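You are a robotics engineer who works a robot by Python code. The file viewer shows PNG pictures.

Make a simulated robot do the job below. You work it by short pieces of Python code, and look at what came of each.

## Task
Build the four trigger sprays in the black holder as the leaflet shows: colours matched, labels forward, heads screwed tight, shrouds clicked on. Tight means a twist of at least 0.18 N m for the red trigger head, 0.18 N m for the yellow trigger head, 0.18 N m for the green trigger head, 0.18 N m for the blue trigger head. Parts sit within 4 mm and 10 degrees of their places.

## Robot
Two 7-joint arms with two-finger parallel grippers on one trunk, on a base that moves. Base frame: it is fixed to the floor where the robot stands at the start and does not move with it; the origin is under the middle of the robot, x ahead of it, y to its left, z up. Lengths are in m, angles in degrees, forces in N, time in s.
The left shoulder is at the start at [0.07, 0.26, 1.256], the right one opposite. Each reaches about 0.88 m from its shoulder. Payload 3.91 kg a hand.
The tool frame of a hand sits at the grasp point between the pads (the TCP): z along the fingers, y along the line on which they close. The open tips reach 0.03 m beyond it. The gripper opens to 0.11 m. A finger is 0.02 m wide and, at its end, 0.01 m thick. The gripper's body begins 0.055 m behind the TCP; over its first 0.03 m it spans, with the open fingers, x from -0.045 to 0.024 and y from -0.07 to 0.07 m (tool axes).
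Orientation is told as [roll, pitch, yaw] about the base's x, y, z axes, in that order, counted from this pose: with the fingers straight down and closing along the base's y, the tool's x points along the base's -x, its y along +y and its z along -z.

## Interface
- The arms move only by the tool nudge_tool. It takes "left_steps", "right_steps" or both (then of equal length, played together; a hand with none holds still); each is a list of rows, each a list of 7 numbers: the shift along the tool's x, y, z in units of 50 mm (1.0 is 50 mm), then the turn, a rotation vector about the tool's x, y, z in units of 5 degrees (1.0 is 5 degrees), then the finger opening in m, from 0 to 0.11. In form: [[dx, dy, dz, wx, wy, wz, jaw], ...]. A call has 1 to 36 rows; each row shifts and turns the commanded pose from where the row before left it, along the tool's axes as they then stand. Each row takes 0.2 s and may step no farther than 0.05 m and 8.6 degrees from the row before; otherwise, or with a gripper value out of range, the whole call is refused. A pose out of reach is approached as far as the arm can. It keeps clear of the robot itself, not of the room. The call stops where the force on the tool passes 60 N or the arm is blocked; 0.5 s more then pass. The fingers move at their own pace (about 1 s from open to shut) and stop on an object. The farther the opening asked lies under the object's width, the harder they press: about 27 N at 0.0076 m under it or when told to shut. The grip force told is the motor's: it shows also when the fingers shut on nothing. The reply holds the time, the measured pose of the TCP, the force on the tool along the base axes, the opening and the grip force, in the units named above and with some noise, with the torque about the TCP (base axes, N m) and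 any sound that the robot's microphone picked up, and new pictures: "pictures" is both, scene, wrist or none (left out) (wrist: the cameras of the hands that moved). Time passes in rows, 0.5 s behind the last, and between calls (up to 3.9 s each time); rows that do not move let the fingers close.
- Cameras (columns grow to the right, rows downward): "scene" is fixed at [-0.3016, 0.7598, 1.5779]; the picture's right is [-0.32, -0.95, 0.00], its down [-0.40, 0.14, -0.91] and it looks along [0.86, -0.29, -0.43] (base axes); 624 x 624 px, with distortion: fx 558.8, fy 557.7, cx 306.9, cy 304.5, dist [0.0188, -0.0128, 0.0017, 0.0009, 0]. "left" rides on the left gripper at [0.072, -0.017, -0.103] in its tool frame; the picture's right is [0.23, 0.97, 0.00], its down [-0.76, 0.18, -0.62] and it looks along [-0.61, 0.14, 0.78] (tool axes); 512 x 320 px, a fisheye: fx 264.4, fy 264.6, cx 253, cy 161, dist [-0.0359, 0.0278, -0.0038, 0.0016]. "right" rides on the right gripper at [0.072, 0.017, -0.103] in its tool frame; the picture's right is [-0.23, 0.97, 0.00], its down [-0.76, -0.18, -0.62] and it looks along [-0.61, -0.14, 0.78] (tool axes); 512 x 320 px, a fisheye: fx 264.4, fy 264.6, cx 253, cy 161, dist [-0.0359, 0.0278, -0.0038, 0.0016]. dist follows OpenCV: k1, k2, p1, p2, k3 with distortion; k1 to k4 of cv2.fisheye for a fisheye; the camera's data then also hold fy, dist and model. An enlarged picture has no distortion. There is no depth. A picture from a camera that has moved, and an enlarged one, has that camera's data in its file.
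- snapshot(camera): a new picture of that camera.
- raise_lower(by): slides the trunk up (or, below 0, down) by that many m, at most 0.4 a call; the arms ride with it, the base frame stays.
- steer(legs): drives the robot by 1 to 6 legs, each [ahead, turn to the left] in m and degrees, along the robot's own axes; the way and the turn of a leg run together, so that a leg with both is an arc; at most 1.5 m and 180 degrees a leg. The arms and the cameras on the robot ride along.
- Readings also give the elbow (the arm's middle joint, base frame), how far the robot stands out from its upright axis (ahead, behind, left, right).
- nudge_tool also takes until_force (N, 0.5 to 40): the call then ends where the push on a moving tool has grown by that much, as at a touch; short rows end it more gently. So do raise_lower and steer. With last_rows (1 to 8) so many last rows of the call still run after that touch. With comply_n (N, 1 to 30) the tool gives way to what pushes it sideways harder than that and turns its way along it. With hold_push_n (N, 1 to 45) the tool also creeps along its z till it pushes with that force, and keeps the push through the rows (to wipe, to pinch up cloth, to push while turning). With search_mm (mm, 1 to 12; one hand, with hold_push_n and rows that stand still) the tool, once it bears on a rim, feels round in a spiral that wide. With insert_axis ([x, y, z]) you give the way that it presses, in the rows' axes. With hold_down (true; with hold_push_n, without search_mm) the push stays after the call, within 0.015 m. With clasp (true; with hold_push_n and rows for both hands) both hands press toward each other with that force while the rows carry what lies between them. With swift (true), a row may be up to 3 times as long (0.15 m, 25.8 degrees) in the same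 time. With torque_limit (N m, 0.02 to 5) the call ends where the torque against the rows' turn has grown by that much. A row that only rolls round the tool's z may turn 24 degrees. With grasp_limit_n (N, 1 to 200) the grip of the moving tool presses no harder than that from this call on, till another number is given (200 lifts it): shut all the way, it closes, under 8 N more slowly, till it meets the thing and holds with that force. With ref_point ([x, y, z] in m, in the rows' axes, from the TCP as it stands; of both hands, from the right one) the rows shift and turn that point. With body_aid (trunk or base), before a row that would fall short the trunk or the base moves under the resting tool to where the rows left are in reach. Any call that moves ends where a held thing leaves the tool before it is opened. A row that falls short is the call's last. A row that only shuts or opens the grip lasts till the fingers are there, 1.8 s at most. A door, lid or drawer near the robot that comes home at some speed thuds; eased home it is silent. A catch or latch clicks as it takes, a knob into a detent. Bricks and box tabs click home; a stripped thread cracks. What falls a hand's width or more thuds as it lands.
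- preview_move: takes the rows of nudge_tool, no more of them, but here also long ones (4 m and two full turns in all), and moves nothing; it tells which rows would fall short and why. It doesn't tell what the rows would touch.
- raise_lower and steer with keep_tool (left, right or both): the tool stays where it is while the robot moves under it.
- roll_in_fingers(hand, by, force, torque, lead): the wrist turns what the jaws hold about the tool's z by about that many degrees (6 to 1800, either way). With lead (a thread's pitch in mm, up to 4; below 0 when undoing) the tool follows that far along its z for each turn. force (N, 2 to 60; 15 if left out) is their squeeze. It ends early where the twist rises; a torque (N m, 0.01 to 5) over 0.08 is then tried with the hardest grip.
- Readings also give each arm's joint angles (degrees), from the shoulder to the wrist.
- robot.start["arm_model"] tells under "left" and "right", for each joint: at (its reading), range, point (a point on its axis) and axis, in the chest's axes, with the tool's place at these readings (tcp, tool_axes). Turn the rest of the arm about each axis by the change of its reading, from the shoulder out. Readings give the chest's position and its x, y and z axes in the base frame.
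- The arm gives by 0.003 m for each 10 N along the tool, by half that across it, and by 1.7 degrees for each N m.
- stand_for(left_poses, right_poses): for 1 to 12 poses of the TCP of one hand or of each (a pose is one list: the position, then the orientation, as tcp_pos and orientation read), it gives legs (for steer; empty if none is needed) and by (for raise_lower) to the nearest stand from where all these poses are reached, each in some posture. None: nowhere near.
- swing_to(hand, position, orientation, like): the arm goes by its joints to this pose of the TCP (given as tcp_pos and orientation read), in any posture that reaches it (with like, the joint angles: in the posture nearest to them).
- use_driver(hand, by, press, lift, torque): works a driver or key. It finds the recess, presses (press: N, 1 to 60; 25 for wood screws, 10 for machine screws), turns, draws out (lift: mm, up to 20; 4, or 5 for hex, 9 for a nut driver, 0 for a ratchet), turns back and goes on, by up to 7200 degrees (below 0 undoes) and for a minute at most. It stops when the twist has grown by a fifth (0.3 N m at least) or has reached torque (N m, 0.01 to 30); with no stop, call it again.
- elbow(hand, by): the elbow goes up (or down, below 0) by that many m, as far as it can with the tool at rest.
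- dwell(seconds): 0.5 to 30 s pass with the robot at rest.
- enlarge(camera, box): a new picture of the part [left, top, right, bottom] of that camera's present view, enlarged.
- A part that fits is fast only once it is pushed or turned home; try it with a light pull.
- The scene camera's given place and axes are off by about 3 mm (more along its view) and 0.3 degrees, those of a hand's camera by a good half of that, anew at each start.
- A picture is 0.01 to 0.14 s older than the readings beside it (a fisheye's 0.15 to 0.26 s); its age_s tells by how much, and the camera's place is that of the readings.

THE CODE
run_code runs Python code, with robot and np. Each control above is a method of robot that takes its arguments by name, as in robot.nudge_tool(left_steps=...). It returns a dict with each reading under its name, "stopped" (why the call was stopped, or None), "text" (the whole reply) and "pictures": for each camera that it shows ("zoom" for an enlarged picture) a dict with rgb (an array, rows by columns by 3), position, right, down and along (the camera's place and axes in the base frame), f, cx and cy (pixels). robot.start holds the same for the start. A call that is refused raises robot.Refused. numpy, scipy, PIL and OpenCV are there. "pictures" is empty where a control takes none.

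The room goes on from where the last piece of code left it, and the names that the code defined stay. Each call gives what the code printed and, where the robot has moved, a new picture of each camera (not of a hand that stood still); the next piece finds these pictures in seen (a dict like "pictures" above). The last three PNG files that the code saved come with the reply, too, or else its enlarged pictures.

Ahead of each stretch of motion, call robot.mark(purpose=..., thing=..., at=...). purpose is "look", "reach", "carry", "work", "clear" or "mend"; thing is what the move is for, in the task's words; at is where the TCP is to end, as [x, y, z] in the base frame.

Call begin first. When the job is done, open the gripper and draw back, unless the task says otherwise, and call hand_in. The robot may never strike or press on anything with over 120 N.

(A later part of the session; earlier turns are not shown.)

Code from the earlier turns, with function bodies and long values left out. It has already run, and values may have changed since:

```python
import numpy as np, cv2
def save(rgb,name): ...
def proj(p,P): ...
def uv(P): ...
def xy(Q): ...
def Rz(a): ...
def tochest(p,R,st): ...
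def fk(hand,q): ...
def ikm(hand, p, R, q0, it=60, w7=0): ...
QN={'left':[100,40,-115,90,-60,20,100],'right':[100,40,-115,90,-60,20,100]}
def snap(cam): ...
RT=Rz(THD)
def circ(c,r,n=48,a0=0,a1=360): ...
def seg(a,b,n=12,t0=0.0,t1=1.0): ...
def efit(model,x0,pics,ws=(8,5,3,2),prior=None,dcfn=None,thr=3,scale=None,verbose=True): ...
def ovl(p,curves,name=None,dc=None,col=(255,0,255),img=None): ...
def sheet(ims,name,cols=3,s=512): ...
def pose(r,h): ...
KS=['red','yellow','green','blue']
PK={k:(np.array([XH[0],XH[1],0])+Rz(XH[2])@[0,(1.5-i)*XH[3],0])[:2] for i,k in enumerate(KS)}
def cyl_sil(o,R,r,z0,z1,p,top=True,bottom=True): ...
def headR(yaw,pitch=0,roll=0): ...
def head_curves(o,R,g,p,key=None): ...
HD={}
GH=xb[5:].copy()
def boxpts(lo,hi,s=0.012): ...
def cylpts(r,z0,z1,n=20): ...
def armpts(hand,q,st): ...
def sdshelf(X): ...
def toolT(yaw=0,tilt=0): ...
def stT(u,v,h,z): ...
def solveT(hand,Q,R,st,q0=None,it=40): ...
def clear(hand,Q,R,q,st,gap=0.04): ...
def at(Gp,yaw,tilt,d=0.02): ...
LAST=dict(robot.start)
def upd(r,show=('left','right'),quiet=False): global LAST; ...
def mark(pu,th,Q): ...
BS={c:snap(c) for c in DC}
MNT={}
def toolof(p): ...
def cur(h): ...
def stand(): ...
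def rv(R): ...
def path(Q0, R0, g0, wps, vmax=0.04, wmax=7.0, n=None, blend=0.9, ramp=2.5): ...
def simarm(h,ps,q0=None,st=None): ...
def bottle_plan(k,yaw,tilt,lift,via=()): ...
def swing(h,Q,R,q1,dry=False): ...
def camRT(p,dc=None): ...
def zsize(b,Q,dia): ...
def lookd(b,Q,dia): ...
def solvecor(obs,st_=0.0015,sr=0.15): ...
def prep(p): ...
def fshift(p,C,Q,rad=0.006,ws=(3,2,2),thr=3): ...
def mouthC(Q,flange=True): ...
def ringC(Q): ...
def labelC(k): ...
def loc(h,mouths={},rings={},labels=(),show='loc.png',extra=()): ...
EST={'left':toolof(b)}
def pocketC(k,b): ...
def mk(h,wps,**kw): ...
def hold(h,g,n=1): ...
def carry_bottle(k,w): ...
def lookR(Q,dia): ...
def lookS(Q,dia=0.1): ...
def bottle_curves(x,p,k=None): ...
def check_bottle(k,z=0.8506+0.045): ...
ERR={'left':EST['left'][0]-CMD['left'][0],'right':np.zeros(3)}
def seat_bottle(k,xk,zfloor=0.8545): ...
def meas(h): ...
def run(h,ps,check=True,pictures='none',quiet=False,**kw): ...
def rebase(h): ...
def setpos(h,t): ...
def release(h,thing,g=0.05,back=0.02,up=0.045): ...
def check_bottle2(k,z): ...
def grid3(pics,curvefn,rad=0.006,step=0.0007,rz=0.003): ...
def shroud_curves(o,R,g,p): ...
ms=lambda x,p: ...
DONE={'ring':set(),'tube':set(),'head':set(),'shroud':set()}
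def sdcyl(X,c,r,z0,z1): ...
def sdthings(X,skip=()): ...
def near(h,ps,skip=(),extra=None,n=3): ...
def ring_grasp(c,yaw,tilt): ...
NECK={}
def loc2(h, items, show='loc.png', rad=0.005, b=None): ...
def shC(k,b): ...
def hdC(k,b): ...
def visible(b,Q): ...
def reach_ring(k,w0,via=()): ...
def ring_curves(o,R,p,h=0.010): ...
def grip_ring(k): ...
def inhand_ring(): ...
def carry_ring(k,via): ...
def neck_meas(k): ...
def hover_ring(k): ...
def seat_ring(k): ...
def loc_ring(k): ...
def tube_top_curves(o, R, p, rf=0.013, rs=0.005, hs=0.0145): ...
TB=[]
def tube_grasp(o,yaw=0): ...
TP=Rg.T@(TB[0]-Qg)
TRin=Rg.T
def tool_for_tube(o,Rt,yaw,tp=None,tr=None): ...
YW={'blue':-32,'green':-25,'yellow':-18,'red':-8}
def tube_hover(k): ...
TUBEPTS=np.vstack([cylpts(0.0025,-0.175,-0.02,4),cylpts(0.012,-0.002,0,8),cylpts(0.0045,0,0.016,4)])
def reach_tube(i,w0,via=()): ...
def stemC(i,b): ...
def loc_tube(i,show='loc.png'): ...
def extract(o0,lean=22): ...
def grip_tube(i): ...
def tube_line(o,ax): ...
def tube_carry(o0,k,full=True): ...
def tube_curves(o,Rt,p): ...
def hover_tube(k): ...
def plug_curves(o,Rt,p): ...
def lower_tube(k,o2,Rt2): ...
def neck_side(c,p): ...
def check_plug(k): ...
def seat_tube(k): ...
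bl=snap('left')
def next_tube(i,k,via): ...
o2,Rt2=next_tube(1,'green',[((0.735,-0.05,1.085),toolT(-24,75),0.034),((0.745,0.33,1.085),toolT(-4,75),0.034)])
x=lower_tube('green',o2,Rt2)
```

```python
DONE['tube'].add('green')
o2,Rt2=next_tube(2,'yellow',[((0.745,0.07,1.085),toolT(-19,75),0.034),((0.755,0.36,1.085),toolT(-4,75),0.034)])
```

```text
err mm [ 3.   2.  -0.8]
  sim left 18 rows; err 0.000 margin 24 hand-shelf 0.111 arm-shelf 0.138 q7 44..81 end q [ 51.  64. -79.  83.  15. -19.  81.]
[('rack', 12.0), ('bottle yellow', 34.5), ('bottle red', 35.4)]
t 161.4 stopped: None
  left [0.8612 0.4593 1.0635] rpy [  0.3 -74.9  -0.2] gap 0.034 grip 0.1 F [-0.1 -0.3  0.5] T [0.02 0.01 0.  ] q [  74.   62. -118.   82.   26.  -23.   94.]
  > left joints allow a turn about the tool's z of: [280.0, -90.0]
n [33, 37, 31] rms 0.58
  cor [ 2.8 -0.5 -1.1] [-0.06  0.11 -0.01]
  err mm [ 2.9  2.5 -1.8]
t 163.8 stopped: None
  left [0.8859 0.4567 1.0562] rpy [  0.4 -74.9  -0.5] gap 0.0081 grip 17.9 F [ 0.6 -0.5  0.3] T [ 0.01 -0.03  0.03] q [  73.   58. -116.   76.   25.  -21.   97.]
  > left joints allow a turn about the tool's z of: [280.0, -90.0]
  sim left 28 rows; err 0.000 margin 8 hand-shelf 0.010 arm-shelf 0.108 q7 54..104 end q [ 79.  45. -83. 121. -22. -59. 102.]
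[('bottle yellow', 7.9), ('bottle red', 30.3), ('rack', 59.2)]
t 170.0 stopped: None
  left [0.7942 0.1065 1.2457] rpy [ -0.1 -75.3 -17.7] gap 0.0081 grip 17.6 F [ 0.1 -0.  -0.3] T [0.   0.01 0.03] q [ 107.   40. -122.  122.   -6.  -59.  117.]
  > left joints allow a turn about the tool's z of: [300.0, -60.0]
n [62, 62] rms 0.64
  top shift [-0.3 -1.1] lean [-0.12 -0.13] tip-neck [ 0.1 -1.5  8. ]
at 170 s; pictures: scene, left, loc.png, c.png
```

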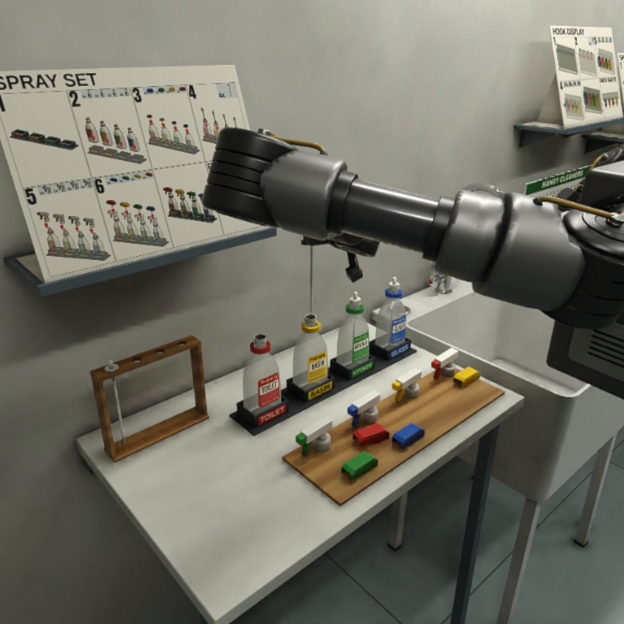

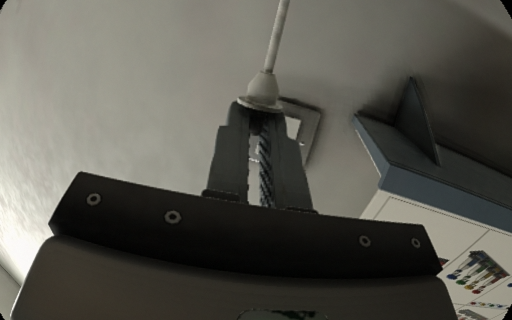

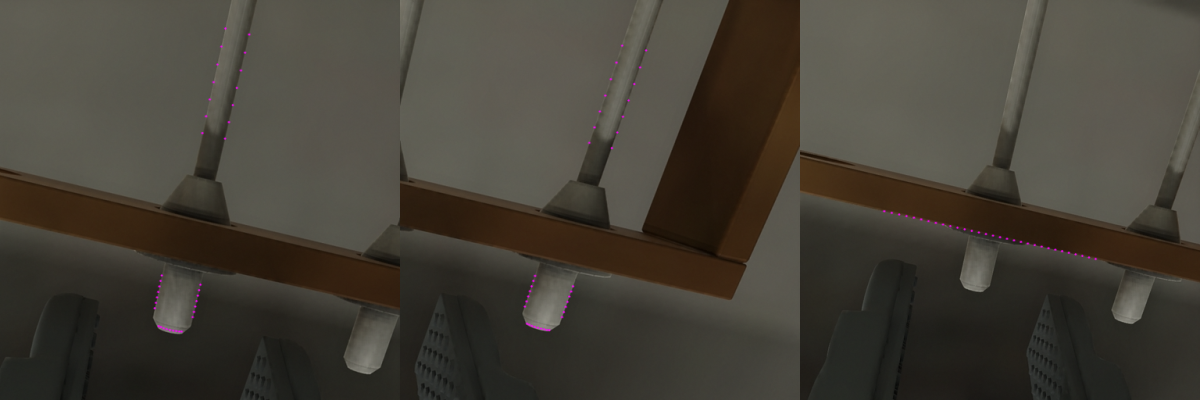

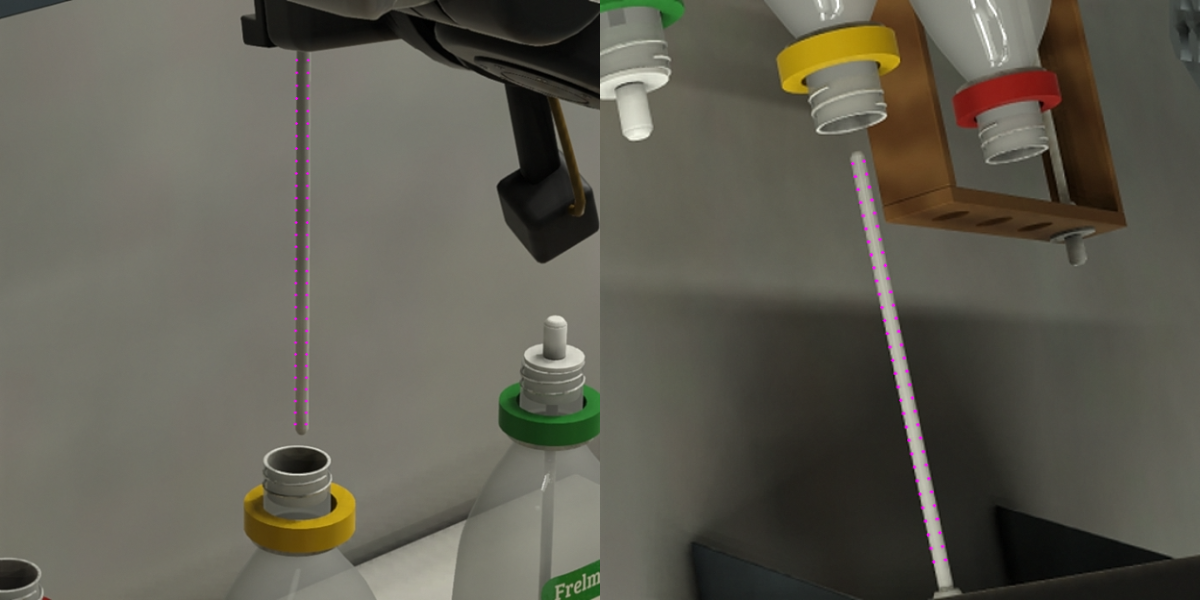

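```python
x=lower_tube('yellow',o2,Rt2)
assert np.abs((x-NECK['yellow'])[:2]).max()<0.003
r=seat_tube('yellow'); assert (EST['left'][0]+EST['left'][1]@TP-NECK['yellow'])[2]<0.0045
DONE['tube'].add('yellow')
def loc_tube(i,show='loc.png'):
    b=snap('left'); it=[stemC(j,b) for j in range(i,min(i+2,4))]
    it.append(([seg([0.8878,TB[i][1]-0.09,1.0335],[0.8878,TB[i][1]+0.028,1.0335],30),seg([0.8878,TB[i][1]-0.09,1.0255],[0.8878,TB[i][1]+0.015,1.0255],30)],0.13))
    b=loc2('left',it,b=b,show=show,rad=0.004); t=toolof(b)[0]; t[0]=0.5*(t[0]+EST['left'][0][0]); setpos('left',t)
o2,Rt2=next_tube(3,'red',[((0.75,0.20,1.085),toolT(-12,75),0.034),((0.765,0.42,1.08),toolT(-3,75),0.034)])
```

```text
err mm [ 2.5  1.3 -1.8]
  sim left 9 rows; err 0.000 margin 22 hand-shelf 0.043 arm-shelf 0.153 q7 62..113 end q [ 60.  41. -98. 109.  32. -50.  62.]
t 172.1 stopped: None
  left [0.7952 0.1084 1.0842] rpy [  0.1 -75.3 -17.9] gap 0.0081 grip 17.7 F [-0.9 -0.5  0.4] T [ 0.04 -0.02 -0.02] q [  76.   38. -122.  109.   41.  -53.   72.]
  > left joints allow a turn about the tool's z of: [250.0, -160.0]
  flange-neck [ 0.5 -0.6 24.9] in-hand shift [-0.6 -0.2  3. ] neck shift R [ 0.4 -0.2 -0.1]
  err mm [3.  0.7 1.1]
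t 174.2 stopped: stopped in row 8 (left hand): the force on the tool changed by as much as was asked; the commanded pose now lies on the row's line, as far along as the tool got
  left [0.7941 0.1083 1.0625] rpy [  0.1 -75.3 -17.9] gap 0.0081 grip 17.1 F [0.2 0.4 0.6] T [ 0.04  0.   -0.01] q [  73.   37. -122.  107.   44.  -51.   70.]
  > left joints allow a turn about the tool's z of: [250.0, -170.0]
  > stopped in row 8 (left hand): the force on the tool changed by as much as was asked; the commanded pose now lies on the row's line, as far along as the tool got
  est [0.7965 0.1081 1.0646] meas [0.7966 0.1096 1.0646]
  flange top above mouth mm [-0.  -0.   3.8]
  err mm [ 3.   2.  -0.8]
  sim left 16 rows; err 0.000 margin 25 hand-shelf 0.111 arm-shelf 0.138 q7 52..85 end q [ 53.  65. -82.  76.  15. -12.  85.]
[('rack', 12.3), ('bottle red', 32.1), ('bottle yellow', 34.6)]
t 178.5 stopped: None
  left [0.8603 0.5063 1.0621] rpy [ -0.5 -75.3   0.3] gap 0.034 grip 0.1 F [1.1 0.2 0.4] T [-0.01  0.02  0.  ] q [  72.   64. -114.   76.   25.  -15.   96.]
  > left joints allow a turn about the tool's z of: [280.0, -90.0]
n [37, 62] rms 0.65
  cor [ 3.1  1.9 -1.5] [-0.12  0.09 -0.02]
  err mm [ 3.1  4.2 -2.4]
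t 181.3 stopped: None
  left [0.8854 0.5049 1.0546] rpy [ -0.3 -75.2   0.1] gap 0.0078 grip 17.1 F [-0.1  0.2  0.2] T [0.   0.   0.01] q [  73.   60. -116.   69.   25.  -14.  100.]
  > left joints allow a turn about the tool's z of: [280.0, -360.0]
  sim left 26 rows; err 0.000 margin 10 hand-shelf 0.010 arm-shelf 0.108 q7 63..97 end q [ 59.  62. -74. 129.  17. -58.  65.]
[('bottle red', 7.2), ('rack', 54.9), ('bottle yellow', 118.5)]
t 186.9 stopped: None
  left [0.7663 0.2373 1.2387] rpy [  8.2 -83.  -16. ] gap 0.0078 grip 17.4 F [0.  0.5 1. ] T [ 0.01  0.03 -0.01] q [  84.   61. -111.  129.   36.  -59.   65.]
  > left joints allow a turn about the tool's z of: [240.0, -100.0]
n [23, 62] rms 0.8
  top shift [0.1 5.2] lean [-0.19 -0.01] tip-neck [0.2 4.6 8. ]
at 187 s; pictures: scene, left, loc.png, c.png
```

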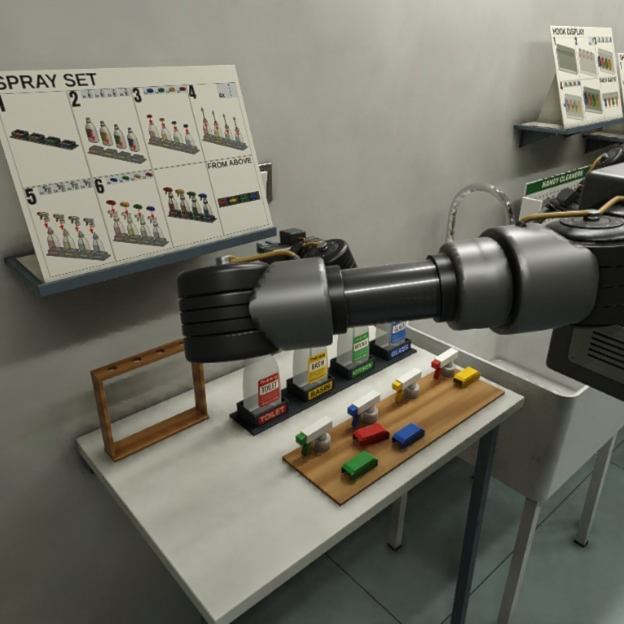

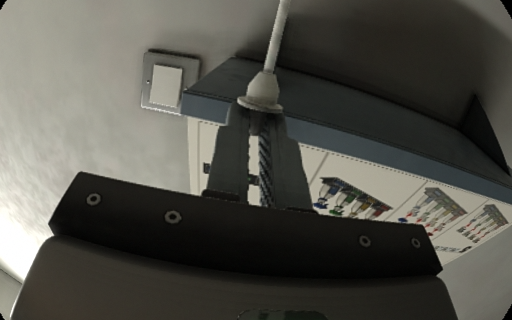

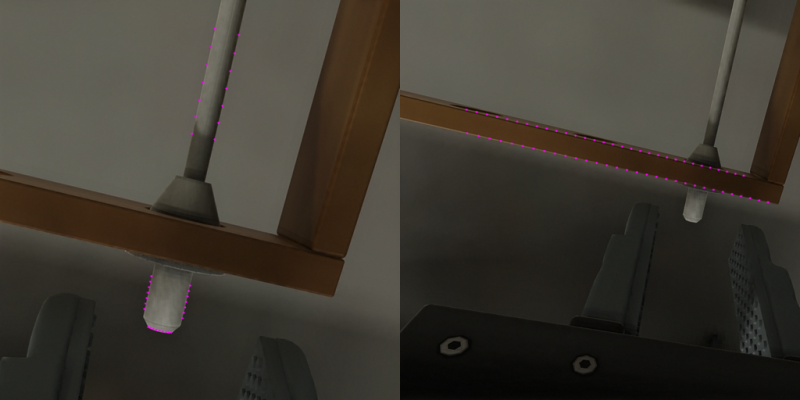

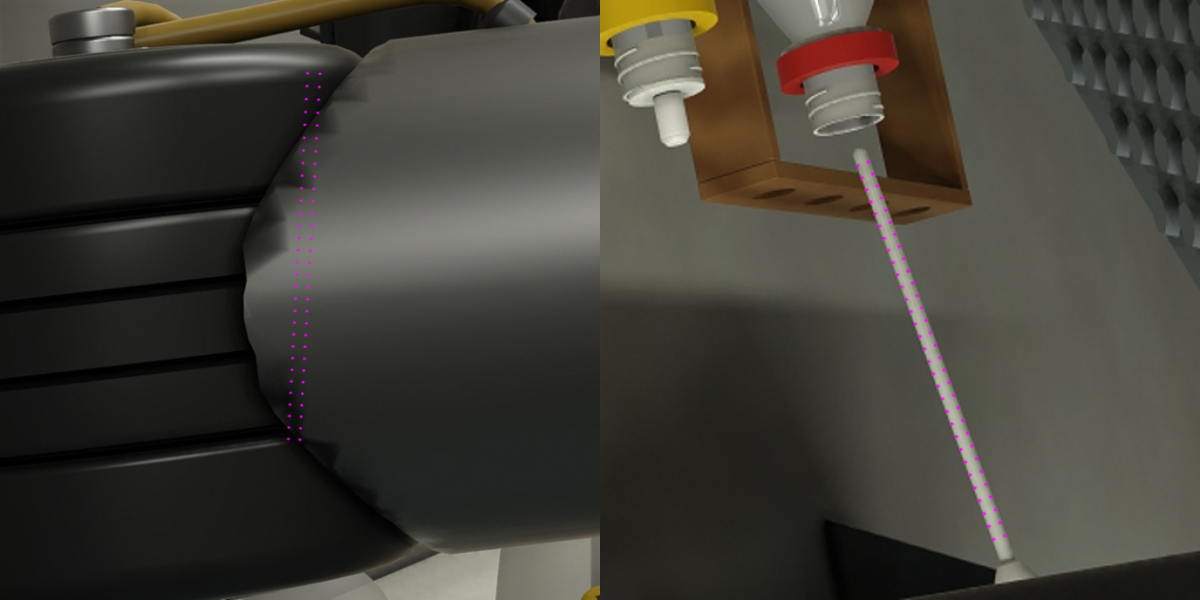

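```python
Q,R=EST['left']; o2=Q+R@TP+np.array([-0.0024,0,0])
x=lower_tube('red',o2,None)
```

```text
err mm [ 0.7  4.2 -2.4]
  sim left 10 rows; err 0.000 margin 15 hand-shelf 0.016 arm-shelf 0.161 q7 64..84 end q [ 57.  55. -94. 112.  32. -47.  64.]
t 189.4 stopped: None
  left [0.7955 0.2374 1.0828] rpy [ -0.2 -75.   -7.8] gap 0.0078 grip 17.3 F [ 0.4  1.  -0.2] T [-0.01 -0.01  0.03] q [  73.   52. -118.  111.   41.  -50.   71.]
  > left joints allow a turn about the tool's z of: [250.0, -110.0]
  flange-neck [ 3.2 -1.  22.9] in-hand shift [-0.3  0.1  1.5] neck shift R [-0.7  0.3  0.2]
  err mm [ 3.9  3.3 -1.5]
at 189 s; pictures: scene, left, c.png
```

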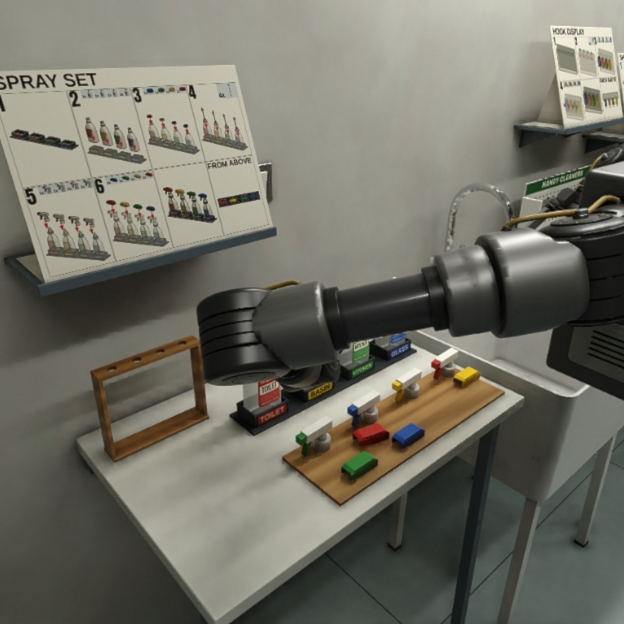

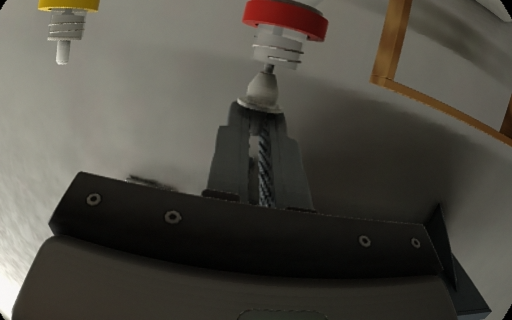

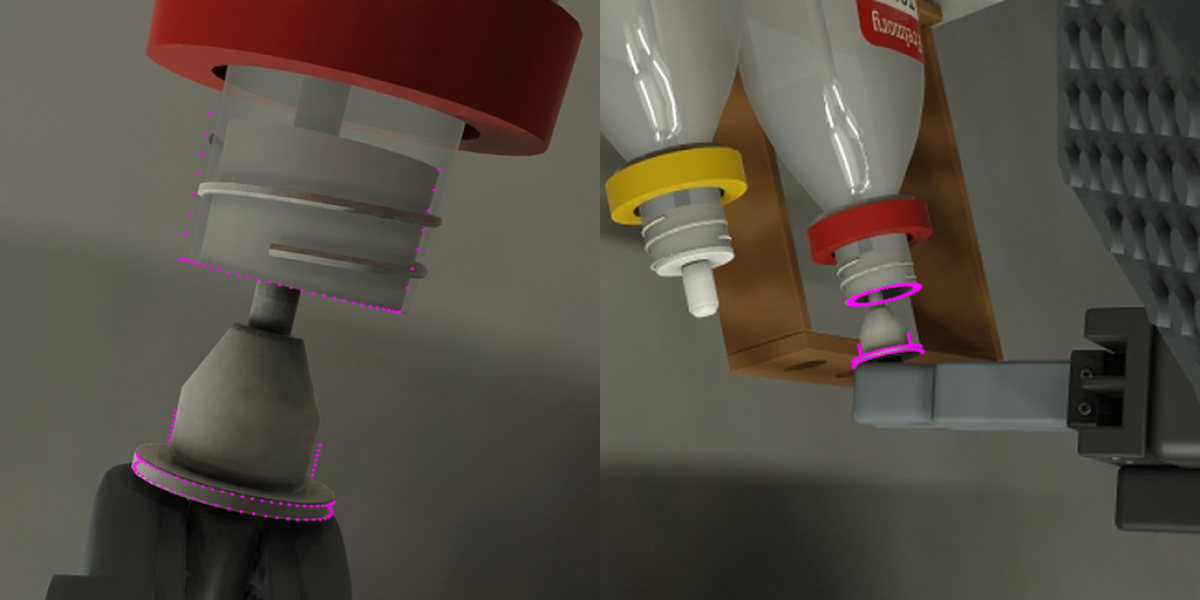

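```python
setpos('left',EST['left'][0]+np.array([2.64-3.2,-2.14+1.0,0])/1000)
r=seat_tube('red'); DONE['tube'].add('red')
bl=snap('left'); sheet([lookd(bl,NECK['red'],0.06)['rgb'],lookR(NECK['red'],0.07)['rgb'],lookR(NECK['yellow'],0.07)['rgb']],'c.png',3,500)
```

```text
err mm [ 3.3  2.1 -1.5]
t 191.7 stopped: stopped in row 8 (left hand): the force on the tool changed by as much as was asked; the commanded pose now lies on the row's line, as far along as the tool got
  left [0.7933 0.2391 1.0626] rpy [ -0.2 -75.   -7.7] gap 0.0078 grip 17.9 F [-0.  -1.4  0.1] T [ 0.   -0.02  0.  ] q [  71.   51. -119.  109.   44.  -48.   70.]
  > left joints allow a turn about the tool's z of: [250.0, -110.0]
  > stopped in row 8 (left hand): the force on the tool changed by as much as was asked; the commanded pose now lies on the row's line, as far along as the tool got
  est [0.7957 0.2405 1.0609] meas [0.7962 0.242  1.061 ]
  flange top above mouth mm [-0.   0.   0.5]
at 192 s; pictures: scene, left, c.png
```

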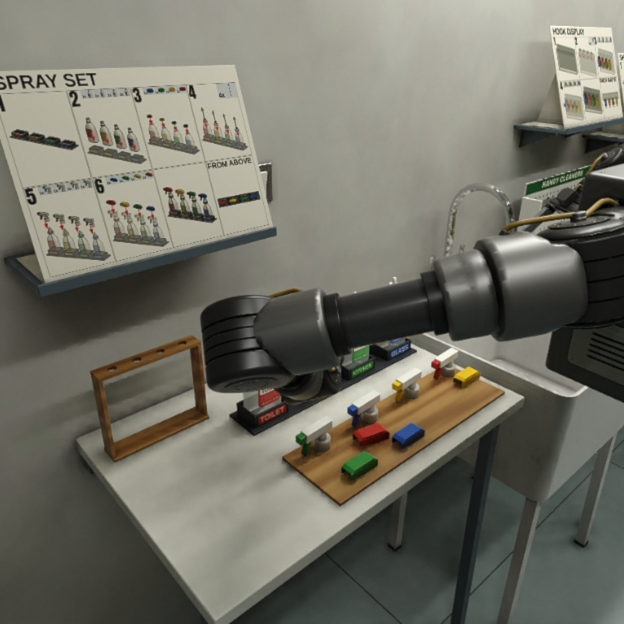

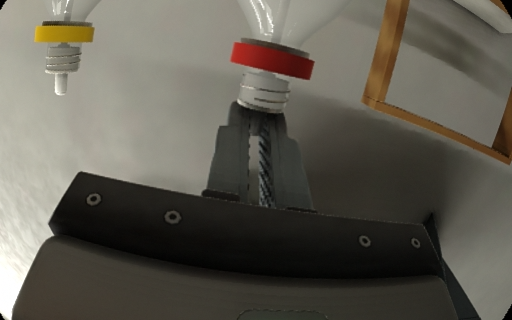

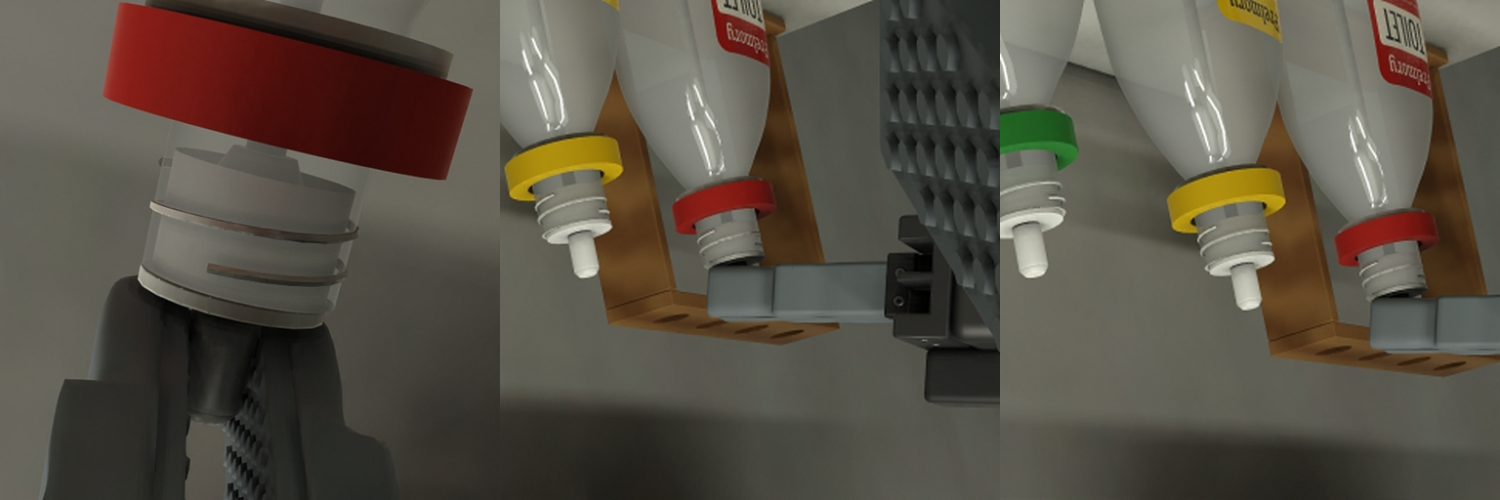

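```python
def handpts(hand,gap):
    sy=-1 if hand=='left' else 1
    F=np.vstack([boxpts([-.01,gap/2,0],[.01,gap/2+.01,.03],.006),boxpts([-.01,gap/2,-.055],[.01,gap/2+.018,0],.01)]); F=np.vstack([F,F*[1,-1,1]])
    Rc=np.array([[0.23*-sy,0.97,0],[-.76,-0.18*sy,-.62],[-.61,-0.14*sy,.78]]).T
    cam=boxpts([-.016,-.016,-.03],[.016,.016,.003],.016)@Rc.T+[0.072,0.017*sy,-0.103]
    return F,np.vstack([boxpts([-.025,-.07,-.105],[.025,.07,-.055]),boxpts([-.045,-.02,-.105],[-.02,.02,-.065]),cylpts(.037,-.105,-.138),cylpts(.031,-.138,-.165),cam,[[0.06,0.014*sy,-0.138]]])
def solve7(hand,Q,R,st,q0=None):
    pc,Rc=tochest(xy(Q),RT@R,st); q,e,m=ikm(hand,pc,Rc,QN[hand] if q0 is None else q0,50,1); return q,e,min(m,172-abs(q[6]))
cu=uv(LAST['chest position']); print(cu,LAST['robot x, y, heading'])
tR={'blue':((0.815,-0.17,1.075),25,0),'bluehi':((0.815,-0.17,1.12),90,0),'yel':((0.815,0.10,1.075),25,0),'yel hi':((0.815,0.10,1.105),205,0),
'red110':((0.8146,0.237,1.08),110,42),'red100':((0.8146,0.237,1.08),100,42),'red90hi':((0.8146,0.237,1.115),90,42),'red60hi':((0.8146,0.237,1.11),60,42),'red20':((0.8146,0.237,1.08),20,42),'red10':((0.8146,0.237,1.08),10,42),
'head g':((0.648,0.22,0.91),90,-3.6),'head r':((0.648,-0.19,0.91),90,38),'head y':((0.648,-0.055,0.91),90,-3.6),'shr y':((0.60,-0.193,0.87),90,0),'shr g':((0.554,0.2125,0.87),90,0),'shr r':((0.60,0.13,0.87),77,42)}
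for hd_ in (20,27,34):
    st=stT(cu[0],cu[1],hd_,cu[2]); print(hd_)
    for k,(Gp,yw,tl) in tR.items():
        Q,R=at(Gp,yw,tl); q,e,m=solve7('right',Q,R,st)
        print(f'  {k:9s} e={e:.3f} m={m:5.1f}',np.round(q),np.round(clear('right',Q,R,q,st),3))
```

```text
[ 0.1562 -0.0349  1.3505] [0.1569, 0.025, 19.9]
20
  blue      e=0.000 m= 17.3 [ 109.   37. -126.   88.  -67.   16.  135.] [0.138 0.141]
  bluehi    e=0.000 m= 16.1 [ 116.   36. -128.   89.  -68.   21.   70.] [0.12  0.141]
  yel       e=0.000 m= 16.9 [ 101.   -5. -129.   46.  -67.   35.  139.] [0.041 0.042]
  yel hi    e=0.000 m= 15.1 [ 105.   -6. -132.   48.  -66.   40.  -38.] [0.017 0.047]
  red110    e=0.000 m= 21.0 [  91.   -2. -121.   34.  -28.   52.   69.] [0.022 0.023]
  red100    e=0.000 m= 27.0 [  90.    4. -108.   46.  -37.   33.   70.] [0.026 0.029]
  red90hi   e=0.000 m= 31.7 [  92.    9. -103.   58.  -39.   20.   81.] [-0.     0.032]
  red60hi   e=0.000 m= 32.7 [ 91.  10. -98.  73. -44. -13. 110.] [0.016 0.051]
  red20     e=0.000 m= 15.7 [ 80.  -4. -78.  60. -68. -51. 138.] [0.059 0.089]
  red10     e=0.000 m= 13.7 [ 68.  -9. -53.  56. -64. -78. 121.] [0.063 0.065]
  head g    e=0.000 m= -3.8 [  82.  -27. -131.   36.  -64.   24.   90.] [0.202 0.167]
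  head r    e=0.000 m= 32.5 [ 58.  71. -98. 112. -27.   1.  49.] [0.287 0.301]
  head y    e=0.000 m= 22.2 [  88.   20. -122.  104.  -62.   -9.  102.] [0.287 0.215]
  shr y     e=0.000 m= 23.9 [  76.   45. -118.  119.  -60.  -26.   89.] [0.335 0.273]
  shr g     e=0.000 m=  4.2 [  75.  -19. -113.   60.  -67.   -3.  101.] [0.299 0.222]
  shr r     e=0.000 m= 42.2 [ 54.  26. -97. 102. -20. -36.  73.] [0.334 0.298]
27
  blue      e=0.000 m= 14.9 [ 112.   48. -127.   96.  -69.   12.  137.] [0.138 0.142]
  bluehi    e=0.000 m= 13.2 [ 119.   47. -130.   97.  -71.   17.   72.] [0.12  0.142]
  yel       e=0.000 m= 16.7 [ 103.    9. -124.   62.  -67.   26.  147.] [0.041 0.043]
  yel hi    e=0.000 m= 18.7 [ 108.    8. -128.   64.  -65.   31.  -31.] [0.017 0.047]
  red110    e=0.000 m= 36.5 [  91.   13. -108.   50.  -39.   38.   62.] [0.022 0.023]
  red100    e=0.000 m= 41.1 [  89.   18. -103.   61.  -39.   24.   71.] [0.026 0.028]
  red90hi   e=0.000 m= 44.3 [  93.   21. -101.   71.  -39.   13.   84.] [-0.     0.032]
  red60hi   e=0.000 m= 39.5 [ 92.  20. -99.  83. -45. -17. 115.] [0.016 0.053]
  red20     e=0.000 m=  9.8 [ 84.   5. -87.  71. -74. -46. 155.] [0.059 0.096]
  red10     e=0.000 m=  1.4 [ 81.  -1. -80.  62. -83. -53. 162.] [0.063 0.096]
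  head g    e=0.000 m= 10.2 [  84.  -13. -121.   53.  -66.   13.   97.] [0.202 0.15 ]
  head r    e=0.000 m= 28.8 [ 53.  80. -98. 115. -20.   1.  48.] [0.287 0.3  ]
  head y    e=0.000 m= 21.6 [  87.   29. -122.  111.  -62.  -12.  106.] [0.287 0.211]
  shr y     e=0.000 m= 20.4 [  72.   55. -116.  124.  -60.  -30.   90.] [0.335 0.254]
  shr g     e=0.000 m= 12.8 [  78.  -10. -116.   72.  -64.   -4.  111.] [0.299 0.204]
  shr r     e=0.000 m= 36.5 [ 52.  34. -97. 107. -15. -39.  73.] [0.334 0.272]
34
  blue      e=0.000 m= 11.3 [ 116.   61. -128.  102.  -73.    9.  138.] [0.138 0.142]
  bluehi    e=0.000 m=  8.7 [ 125.   59. -132.  103.  -75.   14.   73.] [0.12  0.142]
  yel       e=0.000 m= 16.3 [ 105.   22. -122.   75.  -68.   20.  152.] [0.041 0.043]
  yel hi    e=0.000 m= 18.6 [ 110.   21. -127.   76.  -65.   25.  -26.] [0.017 0.047]
  red110    e=0.000 m= 42.4 [  90.   27. -105.   64.  -40.   30.   63.] [0.022 0.023]
  red100    e=0.000 m= 45.4 [  89.   31. -101.   72.  -39.   18.   74.] [0.026 0.029]
  red90hi   e=0.000 m= 44.3 [  93.   33. -100.   81.  -40.    8.   86.] [-0.     0.032]
  red60hi   e=0.000 m= 38.3 [  93.   31. -100.   92.  -46.  -21.  119.] [0.016 0.055]
  red20     e=0.000 m=  4.0 [ 87.  14. -92.  81. -79. -44. 168.] [0.059 0.095]
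  red10     e=0.000 m= -6.5 [ 86.   9. -90.  74. -87. -46. 179.] [0.063 0.102]
  head g    e=0.000 m= 20.7 [  86.   -2. -121.   68.  -63.    8.  106.] [0.202 0.136]
  head r    e=0.000 m= 26.2 [  45.   88. -100.  118.  -10.    1.   47.] [0.287 0.301]
  head y    e=0.000 m= 20.8 [  86.   39. -122.  117.  -63.  -16.  110.] [0.287 0.203]
  shr y     e=0.000 m= 16.4 [  66.   65. -112.  128.  -58.  -34.   89.] [0.335 0.241]
  shr g     e=0.000 m= 21.1 [  80.   -2. -117.   82.  -62.   -6.  118.] [0.299 0.173]
  shr r     e=0.000 m= 31.4 [ 48.  41. -97. 113.  -9. -43.  71.] [0.334 0.249]
at 192 s; pictures: none, as the robot has not moved
```

```python
TURN=29.0
st1=stand(); st2=(st1[0],st1[1],st1[2]+TURN,st1[3]); cu=uv([st1[0],st1[1],0])
def after(Q,R): return cu+Rz(TURN)@(np.array(Q)-cu),Rz(TURN)@R
SC=camRT(BS['scene'])[0]
TG={'n_red':(0.815,0.237,1.04),'n_blue':(0.815,-0.17,1.04),'p_red':(0.8,0.237,0.89),'p_blue':(0.8,-0.17,0.89),'hd_g':(0.648,0.22,0.9),'hd_r':(0.648,-0.19,0.9),'sh_g':(0.554,0.21,0.87)}
def los(h,Q,R,q,st):
    F,Hn=handpts(h,0.034); X=np.vstack([np.vstack([F,Hn])@R.T+Q,armpts(h,q,st)]); o={}
    for k,t in TG.items():
        d=np.array(t)-SC; L=np.linalg.norm(d); d/=L; Y=X-SC; s=np.clip(Y@d,0,L); o[k]=round(float(np.linalg.norm(Y-s[:,None]*d,axis=1).min()),3)
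    return o
for Qp,yw,tl in [((0.61,0.30,1.0),-55,55),((0.58,0.33,0.98),-50,55),((0.58,0.36,0.97),-60,50),((0.55,0.30,0.97),-50,50),((0.62,0.40,0.98),-60,55)]:
    R=toolT(yw,tl); q,e,m=solveT('left',np.array(Qp),R,st1); Q2,R2=after(Qp,R)
    print(Qp,yw,tl,q.round(),round(m),'->',Q2.round(3),'elbow',uv(Rz(st2[2])@fk('left',q)[2][3]+[st2[0],st2[1],st2[3]]).round(2),los('left',Q2,R2,q,st2),near('left',[(np.array(Qp),R,0.034)],n=1))
print(after(*EST['right'])[0])
Qp=np.array((0.58,0.33,0.98)); Q2,R2=after(Qp,toolT(-55,55))
pp=dict(bl); pp['position']=xy(Q2+R2@MNT['left'][0]); Rc=RT@R2@MNT['left'][1]; pp['right'],pp['down'],pp['along']=Rc.T
im=bl['rgb'].copy()
for k,col in zip(KS,[(255,0,0),(255,255,0),(0,255,0),(0,100,255)]):
    for z in (0.883,1.04,1.12):
        a=proj(pp,xy((*PK[k],z)))[0]; cv2.circle(im,(int(a[0]),int(a[1])),4,col,-1)
save(im,'view.png')
```

```text
(0.61, 0.3, 1.0) -55 55 [  58.   80. -100.  115.   -5.    6.   59.] 29 -> [0.391 0.478 1.   ] elbow [0.01 0.59 1.3 ] {'n_red': 0.192, 'n_blue': 0.17, 'p_red': 0.142, 'p_blue': 0.143, 'hd_g': 0.099, 'hd_r': 0.117, 'sh_g': 0.063} [('head green', 63.9)]
(0.58, 0.33, 0.98) -50 55 [  51.   84. -101.  116.    4.    6.   57.] 28 -> [0.35 0.49 0.98] elbow [-0.02  0.59  1.3 ] {'n_red': 0.213, 'n_blue': 0.186, 'p_red': 0.184, 'p_blue': 0.163, 'hd_g': 0.14, 'hd_r': 0.136, 'sh_g': 0.097} [('head green', 70.6)]
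(0.58, 0.36, 0.97) -60 50 [  57.   84. -101.  108.  -10.   17.   52.] 36 -> [0.335 0.516 0.97 ] elbow [-0.01  0.59  1.31] {'n_red': 0.202, 'n_blue': 0.178, 'p_red': 0.171, 'p_blue': 0.153, 'hd_g': 0.132, 'hd_r': 0.127, 'sh_g': 0.096} [('head green', 82.8)]
(0.55, 0.3, 0.97) -50 50 [  49.   83. -101.  123.    2.   -5.   55.] 21 -> [0.338 0.449 0.97 ] elbow [-0.02  0.59  1.3 ] {'n_red': 0.213, 'n_blue': 0.188, 'p_red': 0.193, 'p_blue': 0.165, 'hd_g': 0.139, 'hd_r': 0.135, 'sh_g': 0.088} [('shroud green', 66.5)]
(0.62, 0.4, 0.98) -60 55 [  59.   82. -101.   96.   -8.   30.   53.] 46 -> [0.351 0.57  0.98 ] elbow [-0.    0.59  1.3 ] {'n_red': 0.194, 'n_blue': 0.172, 'p_red': 0.168, 'p_blue': 0.146, 'hd_g': 0.136, 'hd_r': 0.12, 'sh_g': 0.108} [('head green', 102.5)]
[ 0.7149 -0.1675  1.1803]
at 192 s; pictures: view.png
```

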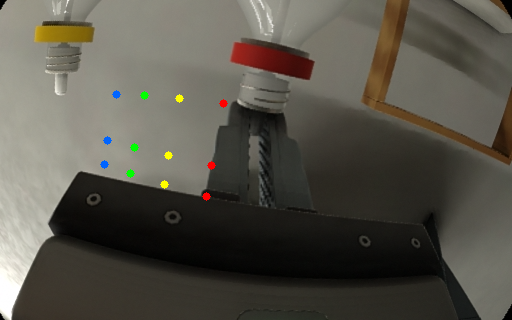

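```python
w0=release('left','dip tube',back=0.045,up=0.004,g=0.034)
Qp=np.array([0.60,0.31,1.02]); Rp=toolT(-48,66)
mark('clear','dip tube',Qp)
ps=mk('left',[w0,(Qp,Rp,0.012)],blend=1.0); simarm('left',ps); print(near('left',ps[2:]))
run('left',ps)
def neckC(c,p):
    # outer wall of the neck between collar and mouth
    return cyl_sil(c,np.eye(3),0.0125,-0.0155,0.0,p,top=False,bottom=False)
def seatedC(o,p):
    cam=camRT(p)[0]-o; az=np.degrees(np.arctan2(cam[1],cam[0]))
    return [circ(o,0.012,40,az-140,az+140)]+cyl_sil(o,np.eye(3),0.0046,0.002,0.014,p,top=False,bottom=False)
STEM={}; ims=[]
for k in KS:
    c=NECK[k]+[0,0,0.0016]; pp=[lookS(c),lookR(c,0.07)]
    d=grid3(pp,lambda p:seatedC(c,p),0.003,0.0003,0.001)
    STEM[k]=efit(seatedC,c+d,pp,ws=(3,2),thr=2,verbose=False)
    n=efit(lambda x,p:neckC(np.r_[x,NECK[k][2]],p),NECK[k][:2],pp,ws=(3,2),thr=1,verbose=False)
    print(k,'stem-neck0',((STEM[k]-NECK[k])*1000).round(1),'neck moved',((n-NECK[k][:2])*1000).round(1))
    ims+=[cv2.resize(ovl(p,seatedC(STEM[k],p)+neckC(np.r_[n,NECK[k][2]],p))[p['rgb'].shape[0]//4:-p['rgb'].shape[0]//4,p['rgb'].shape[0]//4:-p['rgb'].shape[0]//4],(400,400)) for p in pp]
sheet(ims[0::2]+ims[1::2],'c.png',4,400)
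```

```text
sim left 10 rows; err 0.000 margin 22 hand-shelf 0.141 arm-shelf 0.197 q7 57..65 end q [ 45.  84. -96. 117.  14.   8.  58.]
[('bottle red', 42.1), ('head green', 89.7), ('bottle yellow', 115.6)]
t 194.9 stopped: None
  left [0.6015 0.3104 1.0191] rpy [  0.  -65.9 -47.9] gap 0.0131 grip 0.0 F [ 0.6 -0.2  0.3] T [ 0.03 -0.01  0.02] q [  70.   82. -125.  116.   20.    8.   59.]
  > left joints allow a turn about the tool's z of: [230.0, -110.0]
red stem-neck0 [-1.5 -3.1  1.9] neck moved [3.6 8.5]
yellow stem-neck0 [-0.2 -0.3  1.5] neck moved [ 0.8 -0.2]
green stem-neck0 [ 0.5 -1.3  1.6] neck moved [ 0.4 -0.3]
blue stem-neck0 [ 1.  -0.7  1.7] neck moved [ 0.4 -0.3]
at 195 s; pictures: scene, left, c.png
```

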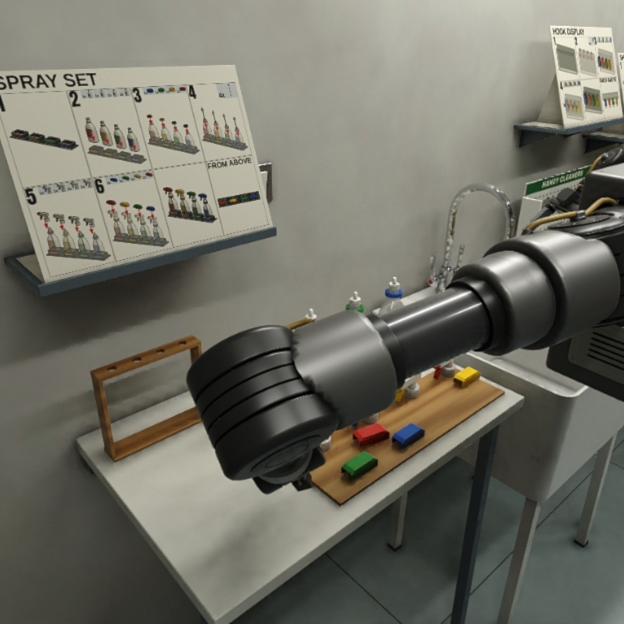

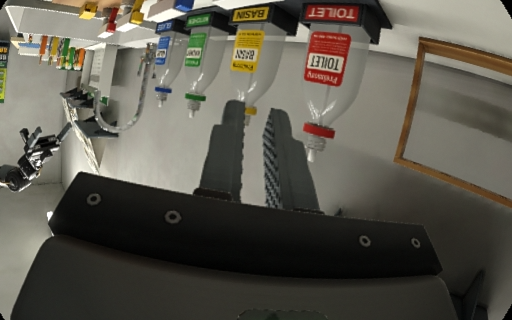

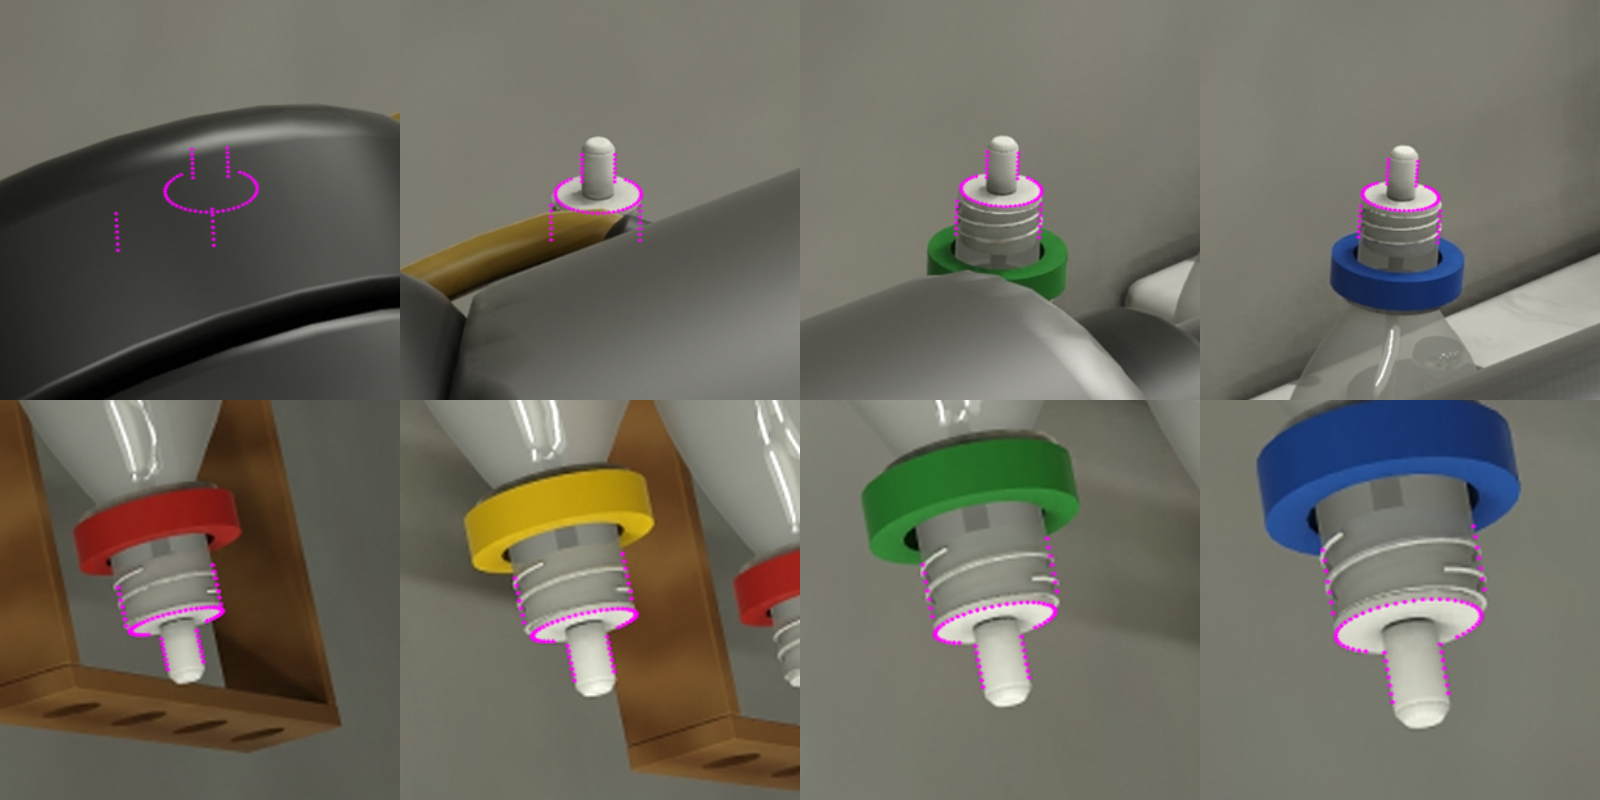

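```python
PR0={k:lookR(NECK[k],0.07) for k in KS}
HAX=lambda k:headR(HD[k][3],HD[k][4])
def head_grasp(k,yaw=90,tilt=0,gx=0.0,gz=0.0505,d=0.0205):
    Rh=HAX(k); R=Rh@headR(0).T@toolT(yaw,tilt); G=HD[k][:3]+Rh@[gx,0,gz]
    return G-R[:,2]*d,R
Q,R=head_grasp('blue'); mark('reach','blue trigger head',Q)
h0=LAST['robot x, y, heading'][2]; c0=uv(LAST['chest position'])
r=upd(robot.steer(legs=[[0,TURN]]))
print(r['robot x, y, heading'],uv(r['chest position']),r['stands out'])
for h in ('left','right'):
    t,Rm=pose(LAST,h); t2,R2=cur(h); print(h,t,t2,np.degrees(rv(Rm@R2.T)))
    dy=r['robot x, y, heading'][2]-h0; print(' vs turned cmd',np.degrees(rv(Rm@(Rz(dy)@EST[h][1]).T)))
    EST[h]=((t+t2)/2,Rz(dy)@EST[h][1]); ERR[h]=np.zeros(3)
```

```text
t 197.1 stopped: None
  left [0.3759 0.4845 1.0184] rpy [  0.  -65.8 -18.9] gap 0.0122 grip 0.1 F [0.5 0.2 0.5] T [ 0.01 -0.    0.02] q [  70.   82. -125.  117.   20.    8.   59.]
  right [ 0.7147 -0.1641  1.1802] rpy [  0.3 -45.   86.8] gap 0.1099 grip 0.1 F [-0.6  0.2  0.1] T [ 0.02 -0.01  0.01] q [102.  85. -99. 124. -49.  18.  76.]
[0.1556, 0.0258, 49.1] [ 0.1548 -0.0347  1.3518] [0.512, 0.284, 0.704, 0.704]
left [0.3759 0.4845 1.0184] [0.3759 0.4861 1.0196] [ 0.1378  0.0709 -0.0639]
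 vs turned cmd [ 0.0646  0.1893 -0.1   ]
right [ 0.7147 -0.1641  1.1802] [ 0.7134 -0.1635  1.1813] [ 0.0116  0.0064 -0.1034]
 vs turned cmd [ 0.0111  0.2118 -0.1879]
at 197 s; pictures: scene, right, left, 489_zoom.png, 490_zoom.png, 491_zoom.png
```

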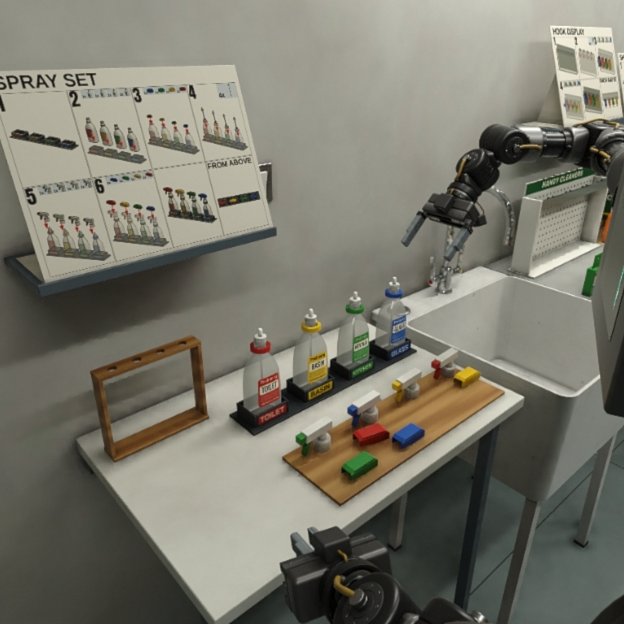

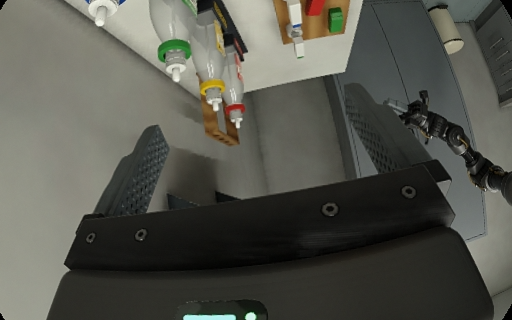

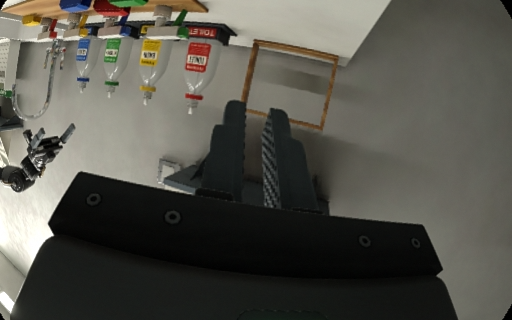

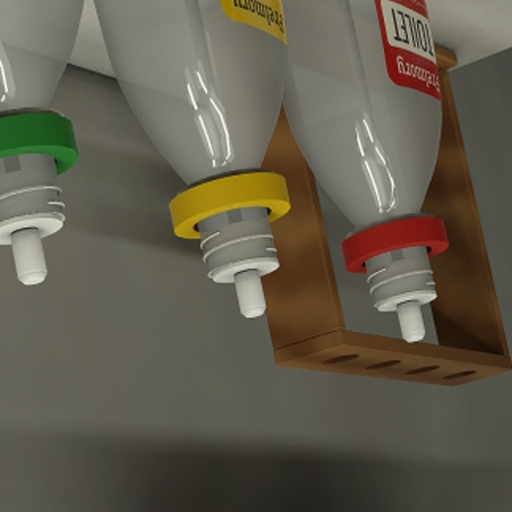

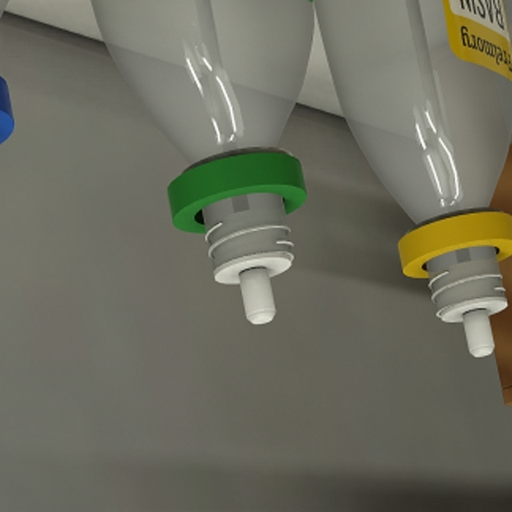

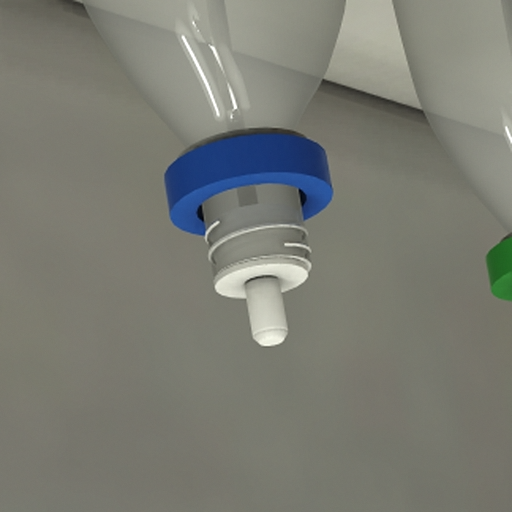

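```python
for k in KS:
    c=NECK[k]+[0,0,0.0016]; pp=[lookS(c),PR0[k]]
    d=grid3(pp,lambda p:seatedC(c,p),0.003,0.0003,0.001)
    STEM[k]=efit(seatedC,c+d,pp,ws=(3,2),thr=2,verbose=False)
    print(k,'stem-neck0',((STEM[k]-NECK[k])*1000).round(1))
b=snap('left')
def stem2(o,p): return cyl_sil(o,np.eye(3),0.0046,0.002,0.014,p,top=False,bottom=False)+[circ(o+[0,0,0.0158],0.0036,8,*(np.degrees(np.arctan2(*(camRT(p)[0]-o)[[1,0]]))+np.array([-50,50])))]
BL=loc2('left',[pocketC(k,b)[::2] for k in ['red','yellow','blue']]+[(stem2(STEM[k],b),0.06) for k in KS],b=b,show=None)
def lookL(Q,dia):
    p=lookd(BL,np.array(Q),dia); p['cor']=BL['cor']
    for key in('position','right','down','along'): p[key]=BL[key]
    return p
def up(im): return np.ascontiguousarray(im[::-1,::-1])
ims=[]
for k in ['red','blue']:
    p=lookL(NECK[k],0.07); ims.append(up(ovl(p,stem2(STEM[k],p)+neckC(NECK[k],p))))
for k in ['green','blue']:
    p=lookL(HD[k][:3]+[0,0.02,0.03],0.1); ims.append(up(ovl(p,head_curves(HD[k][:3],HAX(k),GH,p))))
sheet(ims,'c.png',2,600)
```

```text
red stem-neck0 [-0.5 -0.8  1.6]
yellow stem-neck0 [-0.2 -0.3  1.5]
green stem-neck0 [ 0.5 -1.3  1.6]
blue stem-neck0 [ 1.  -0.6  1.7]
n [77, 53, 61, 18, 23, 23, 23] rms 0.55
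  cor [ 2.3  0.1 -2.4] [ 0.02  0.06 -0.06]
at 197 s; pictures: c.png
```

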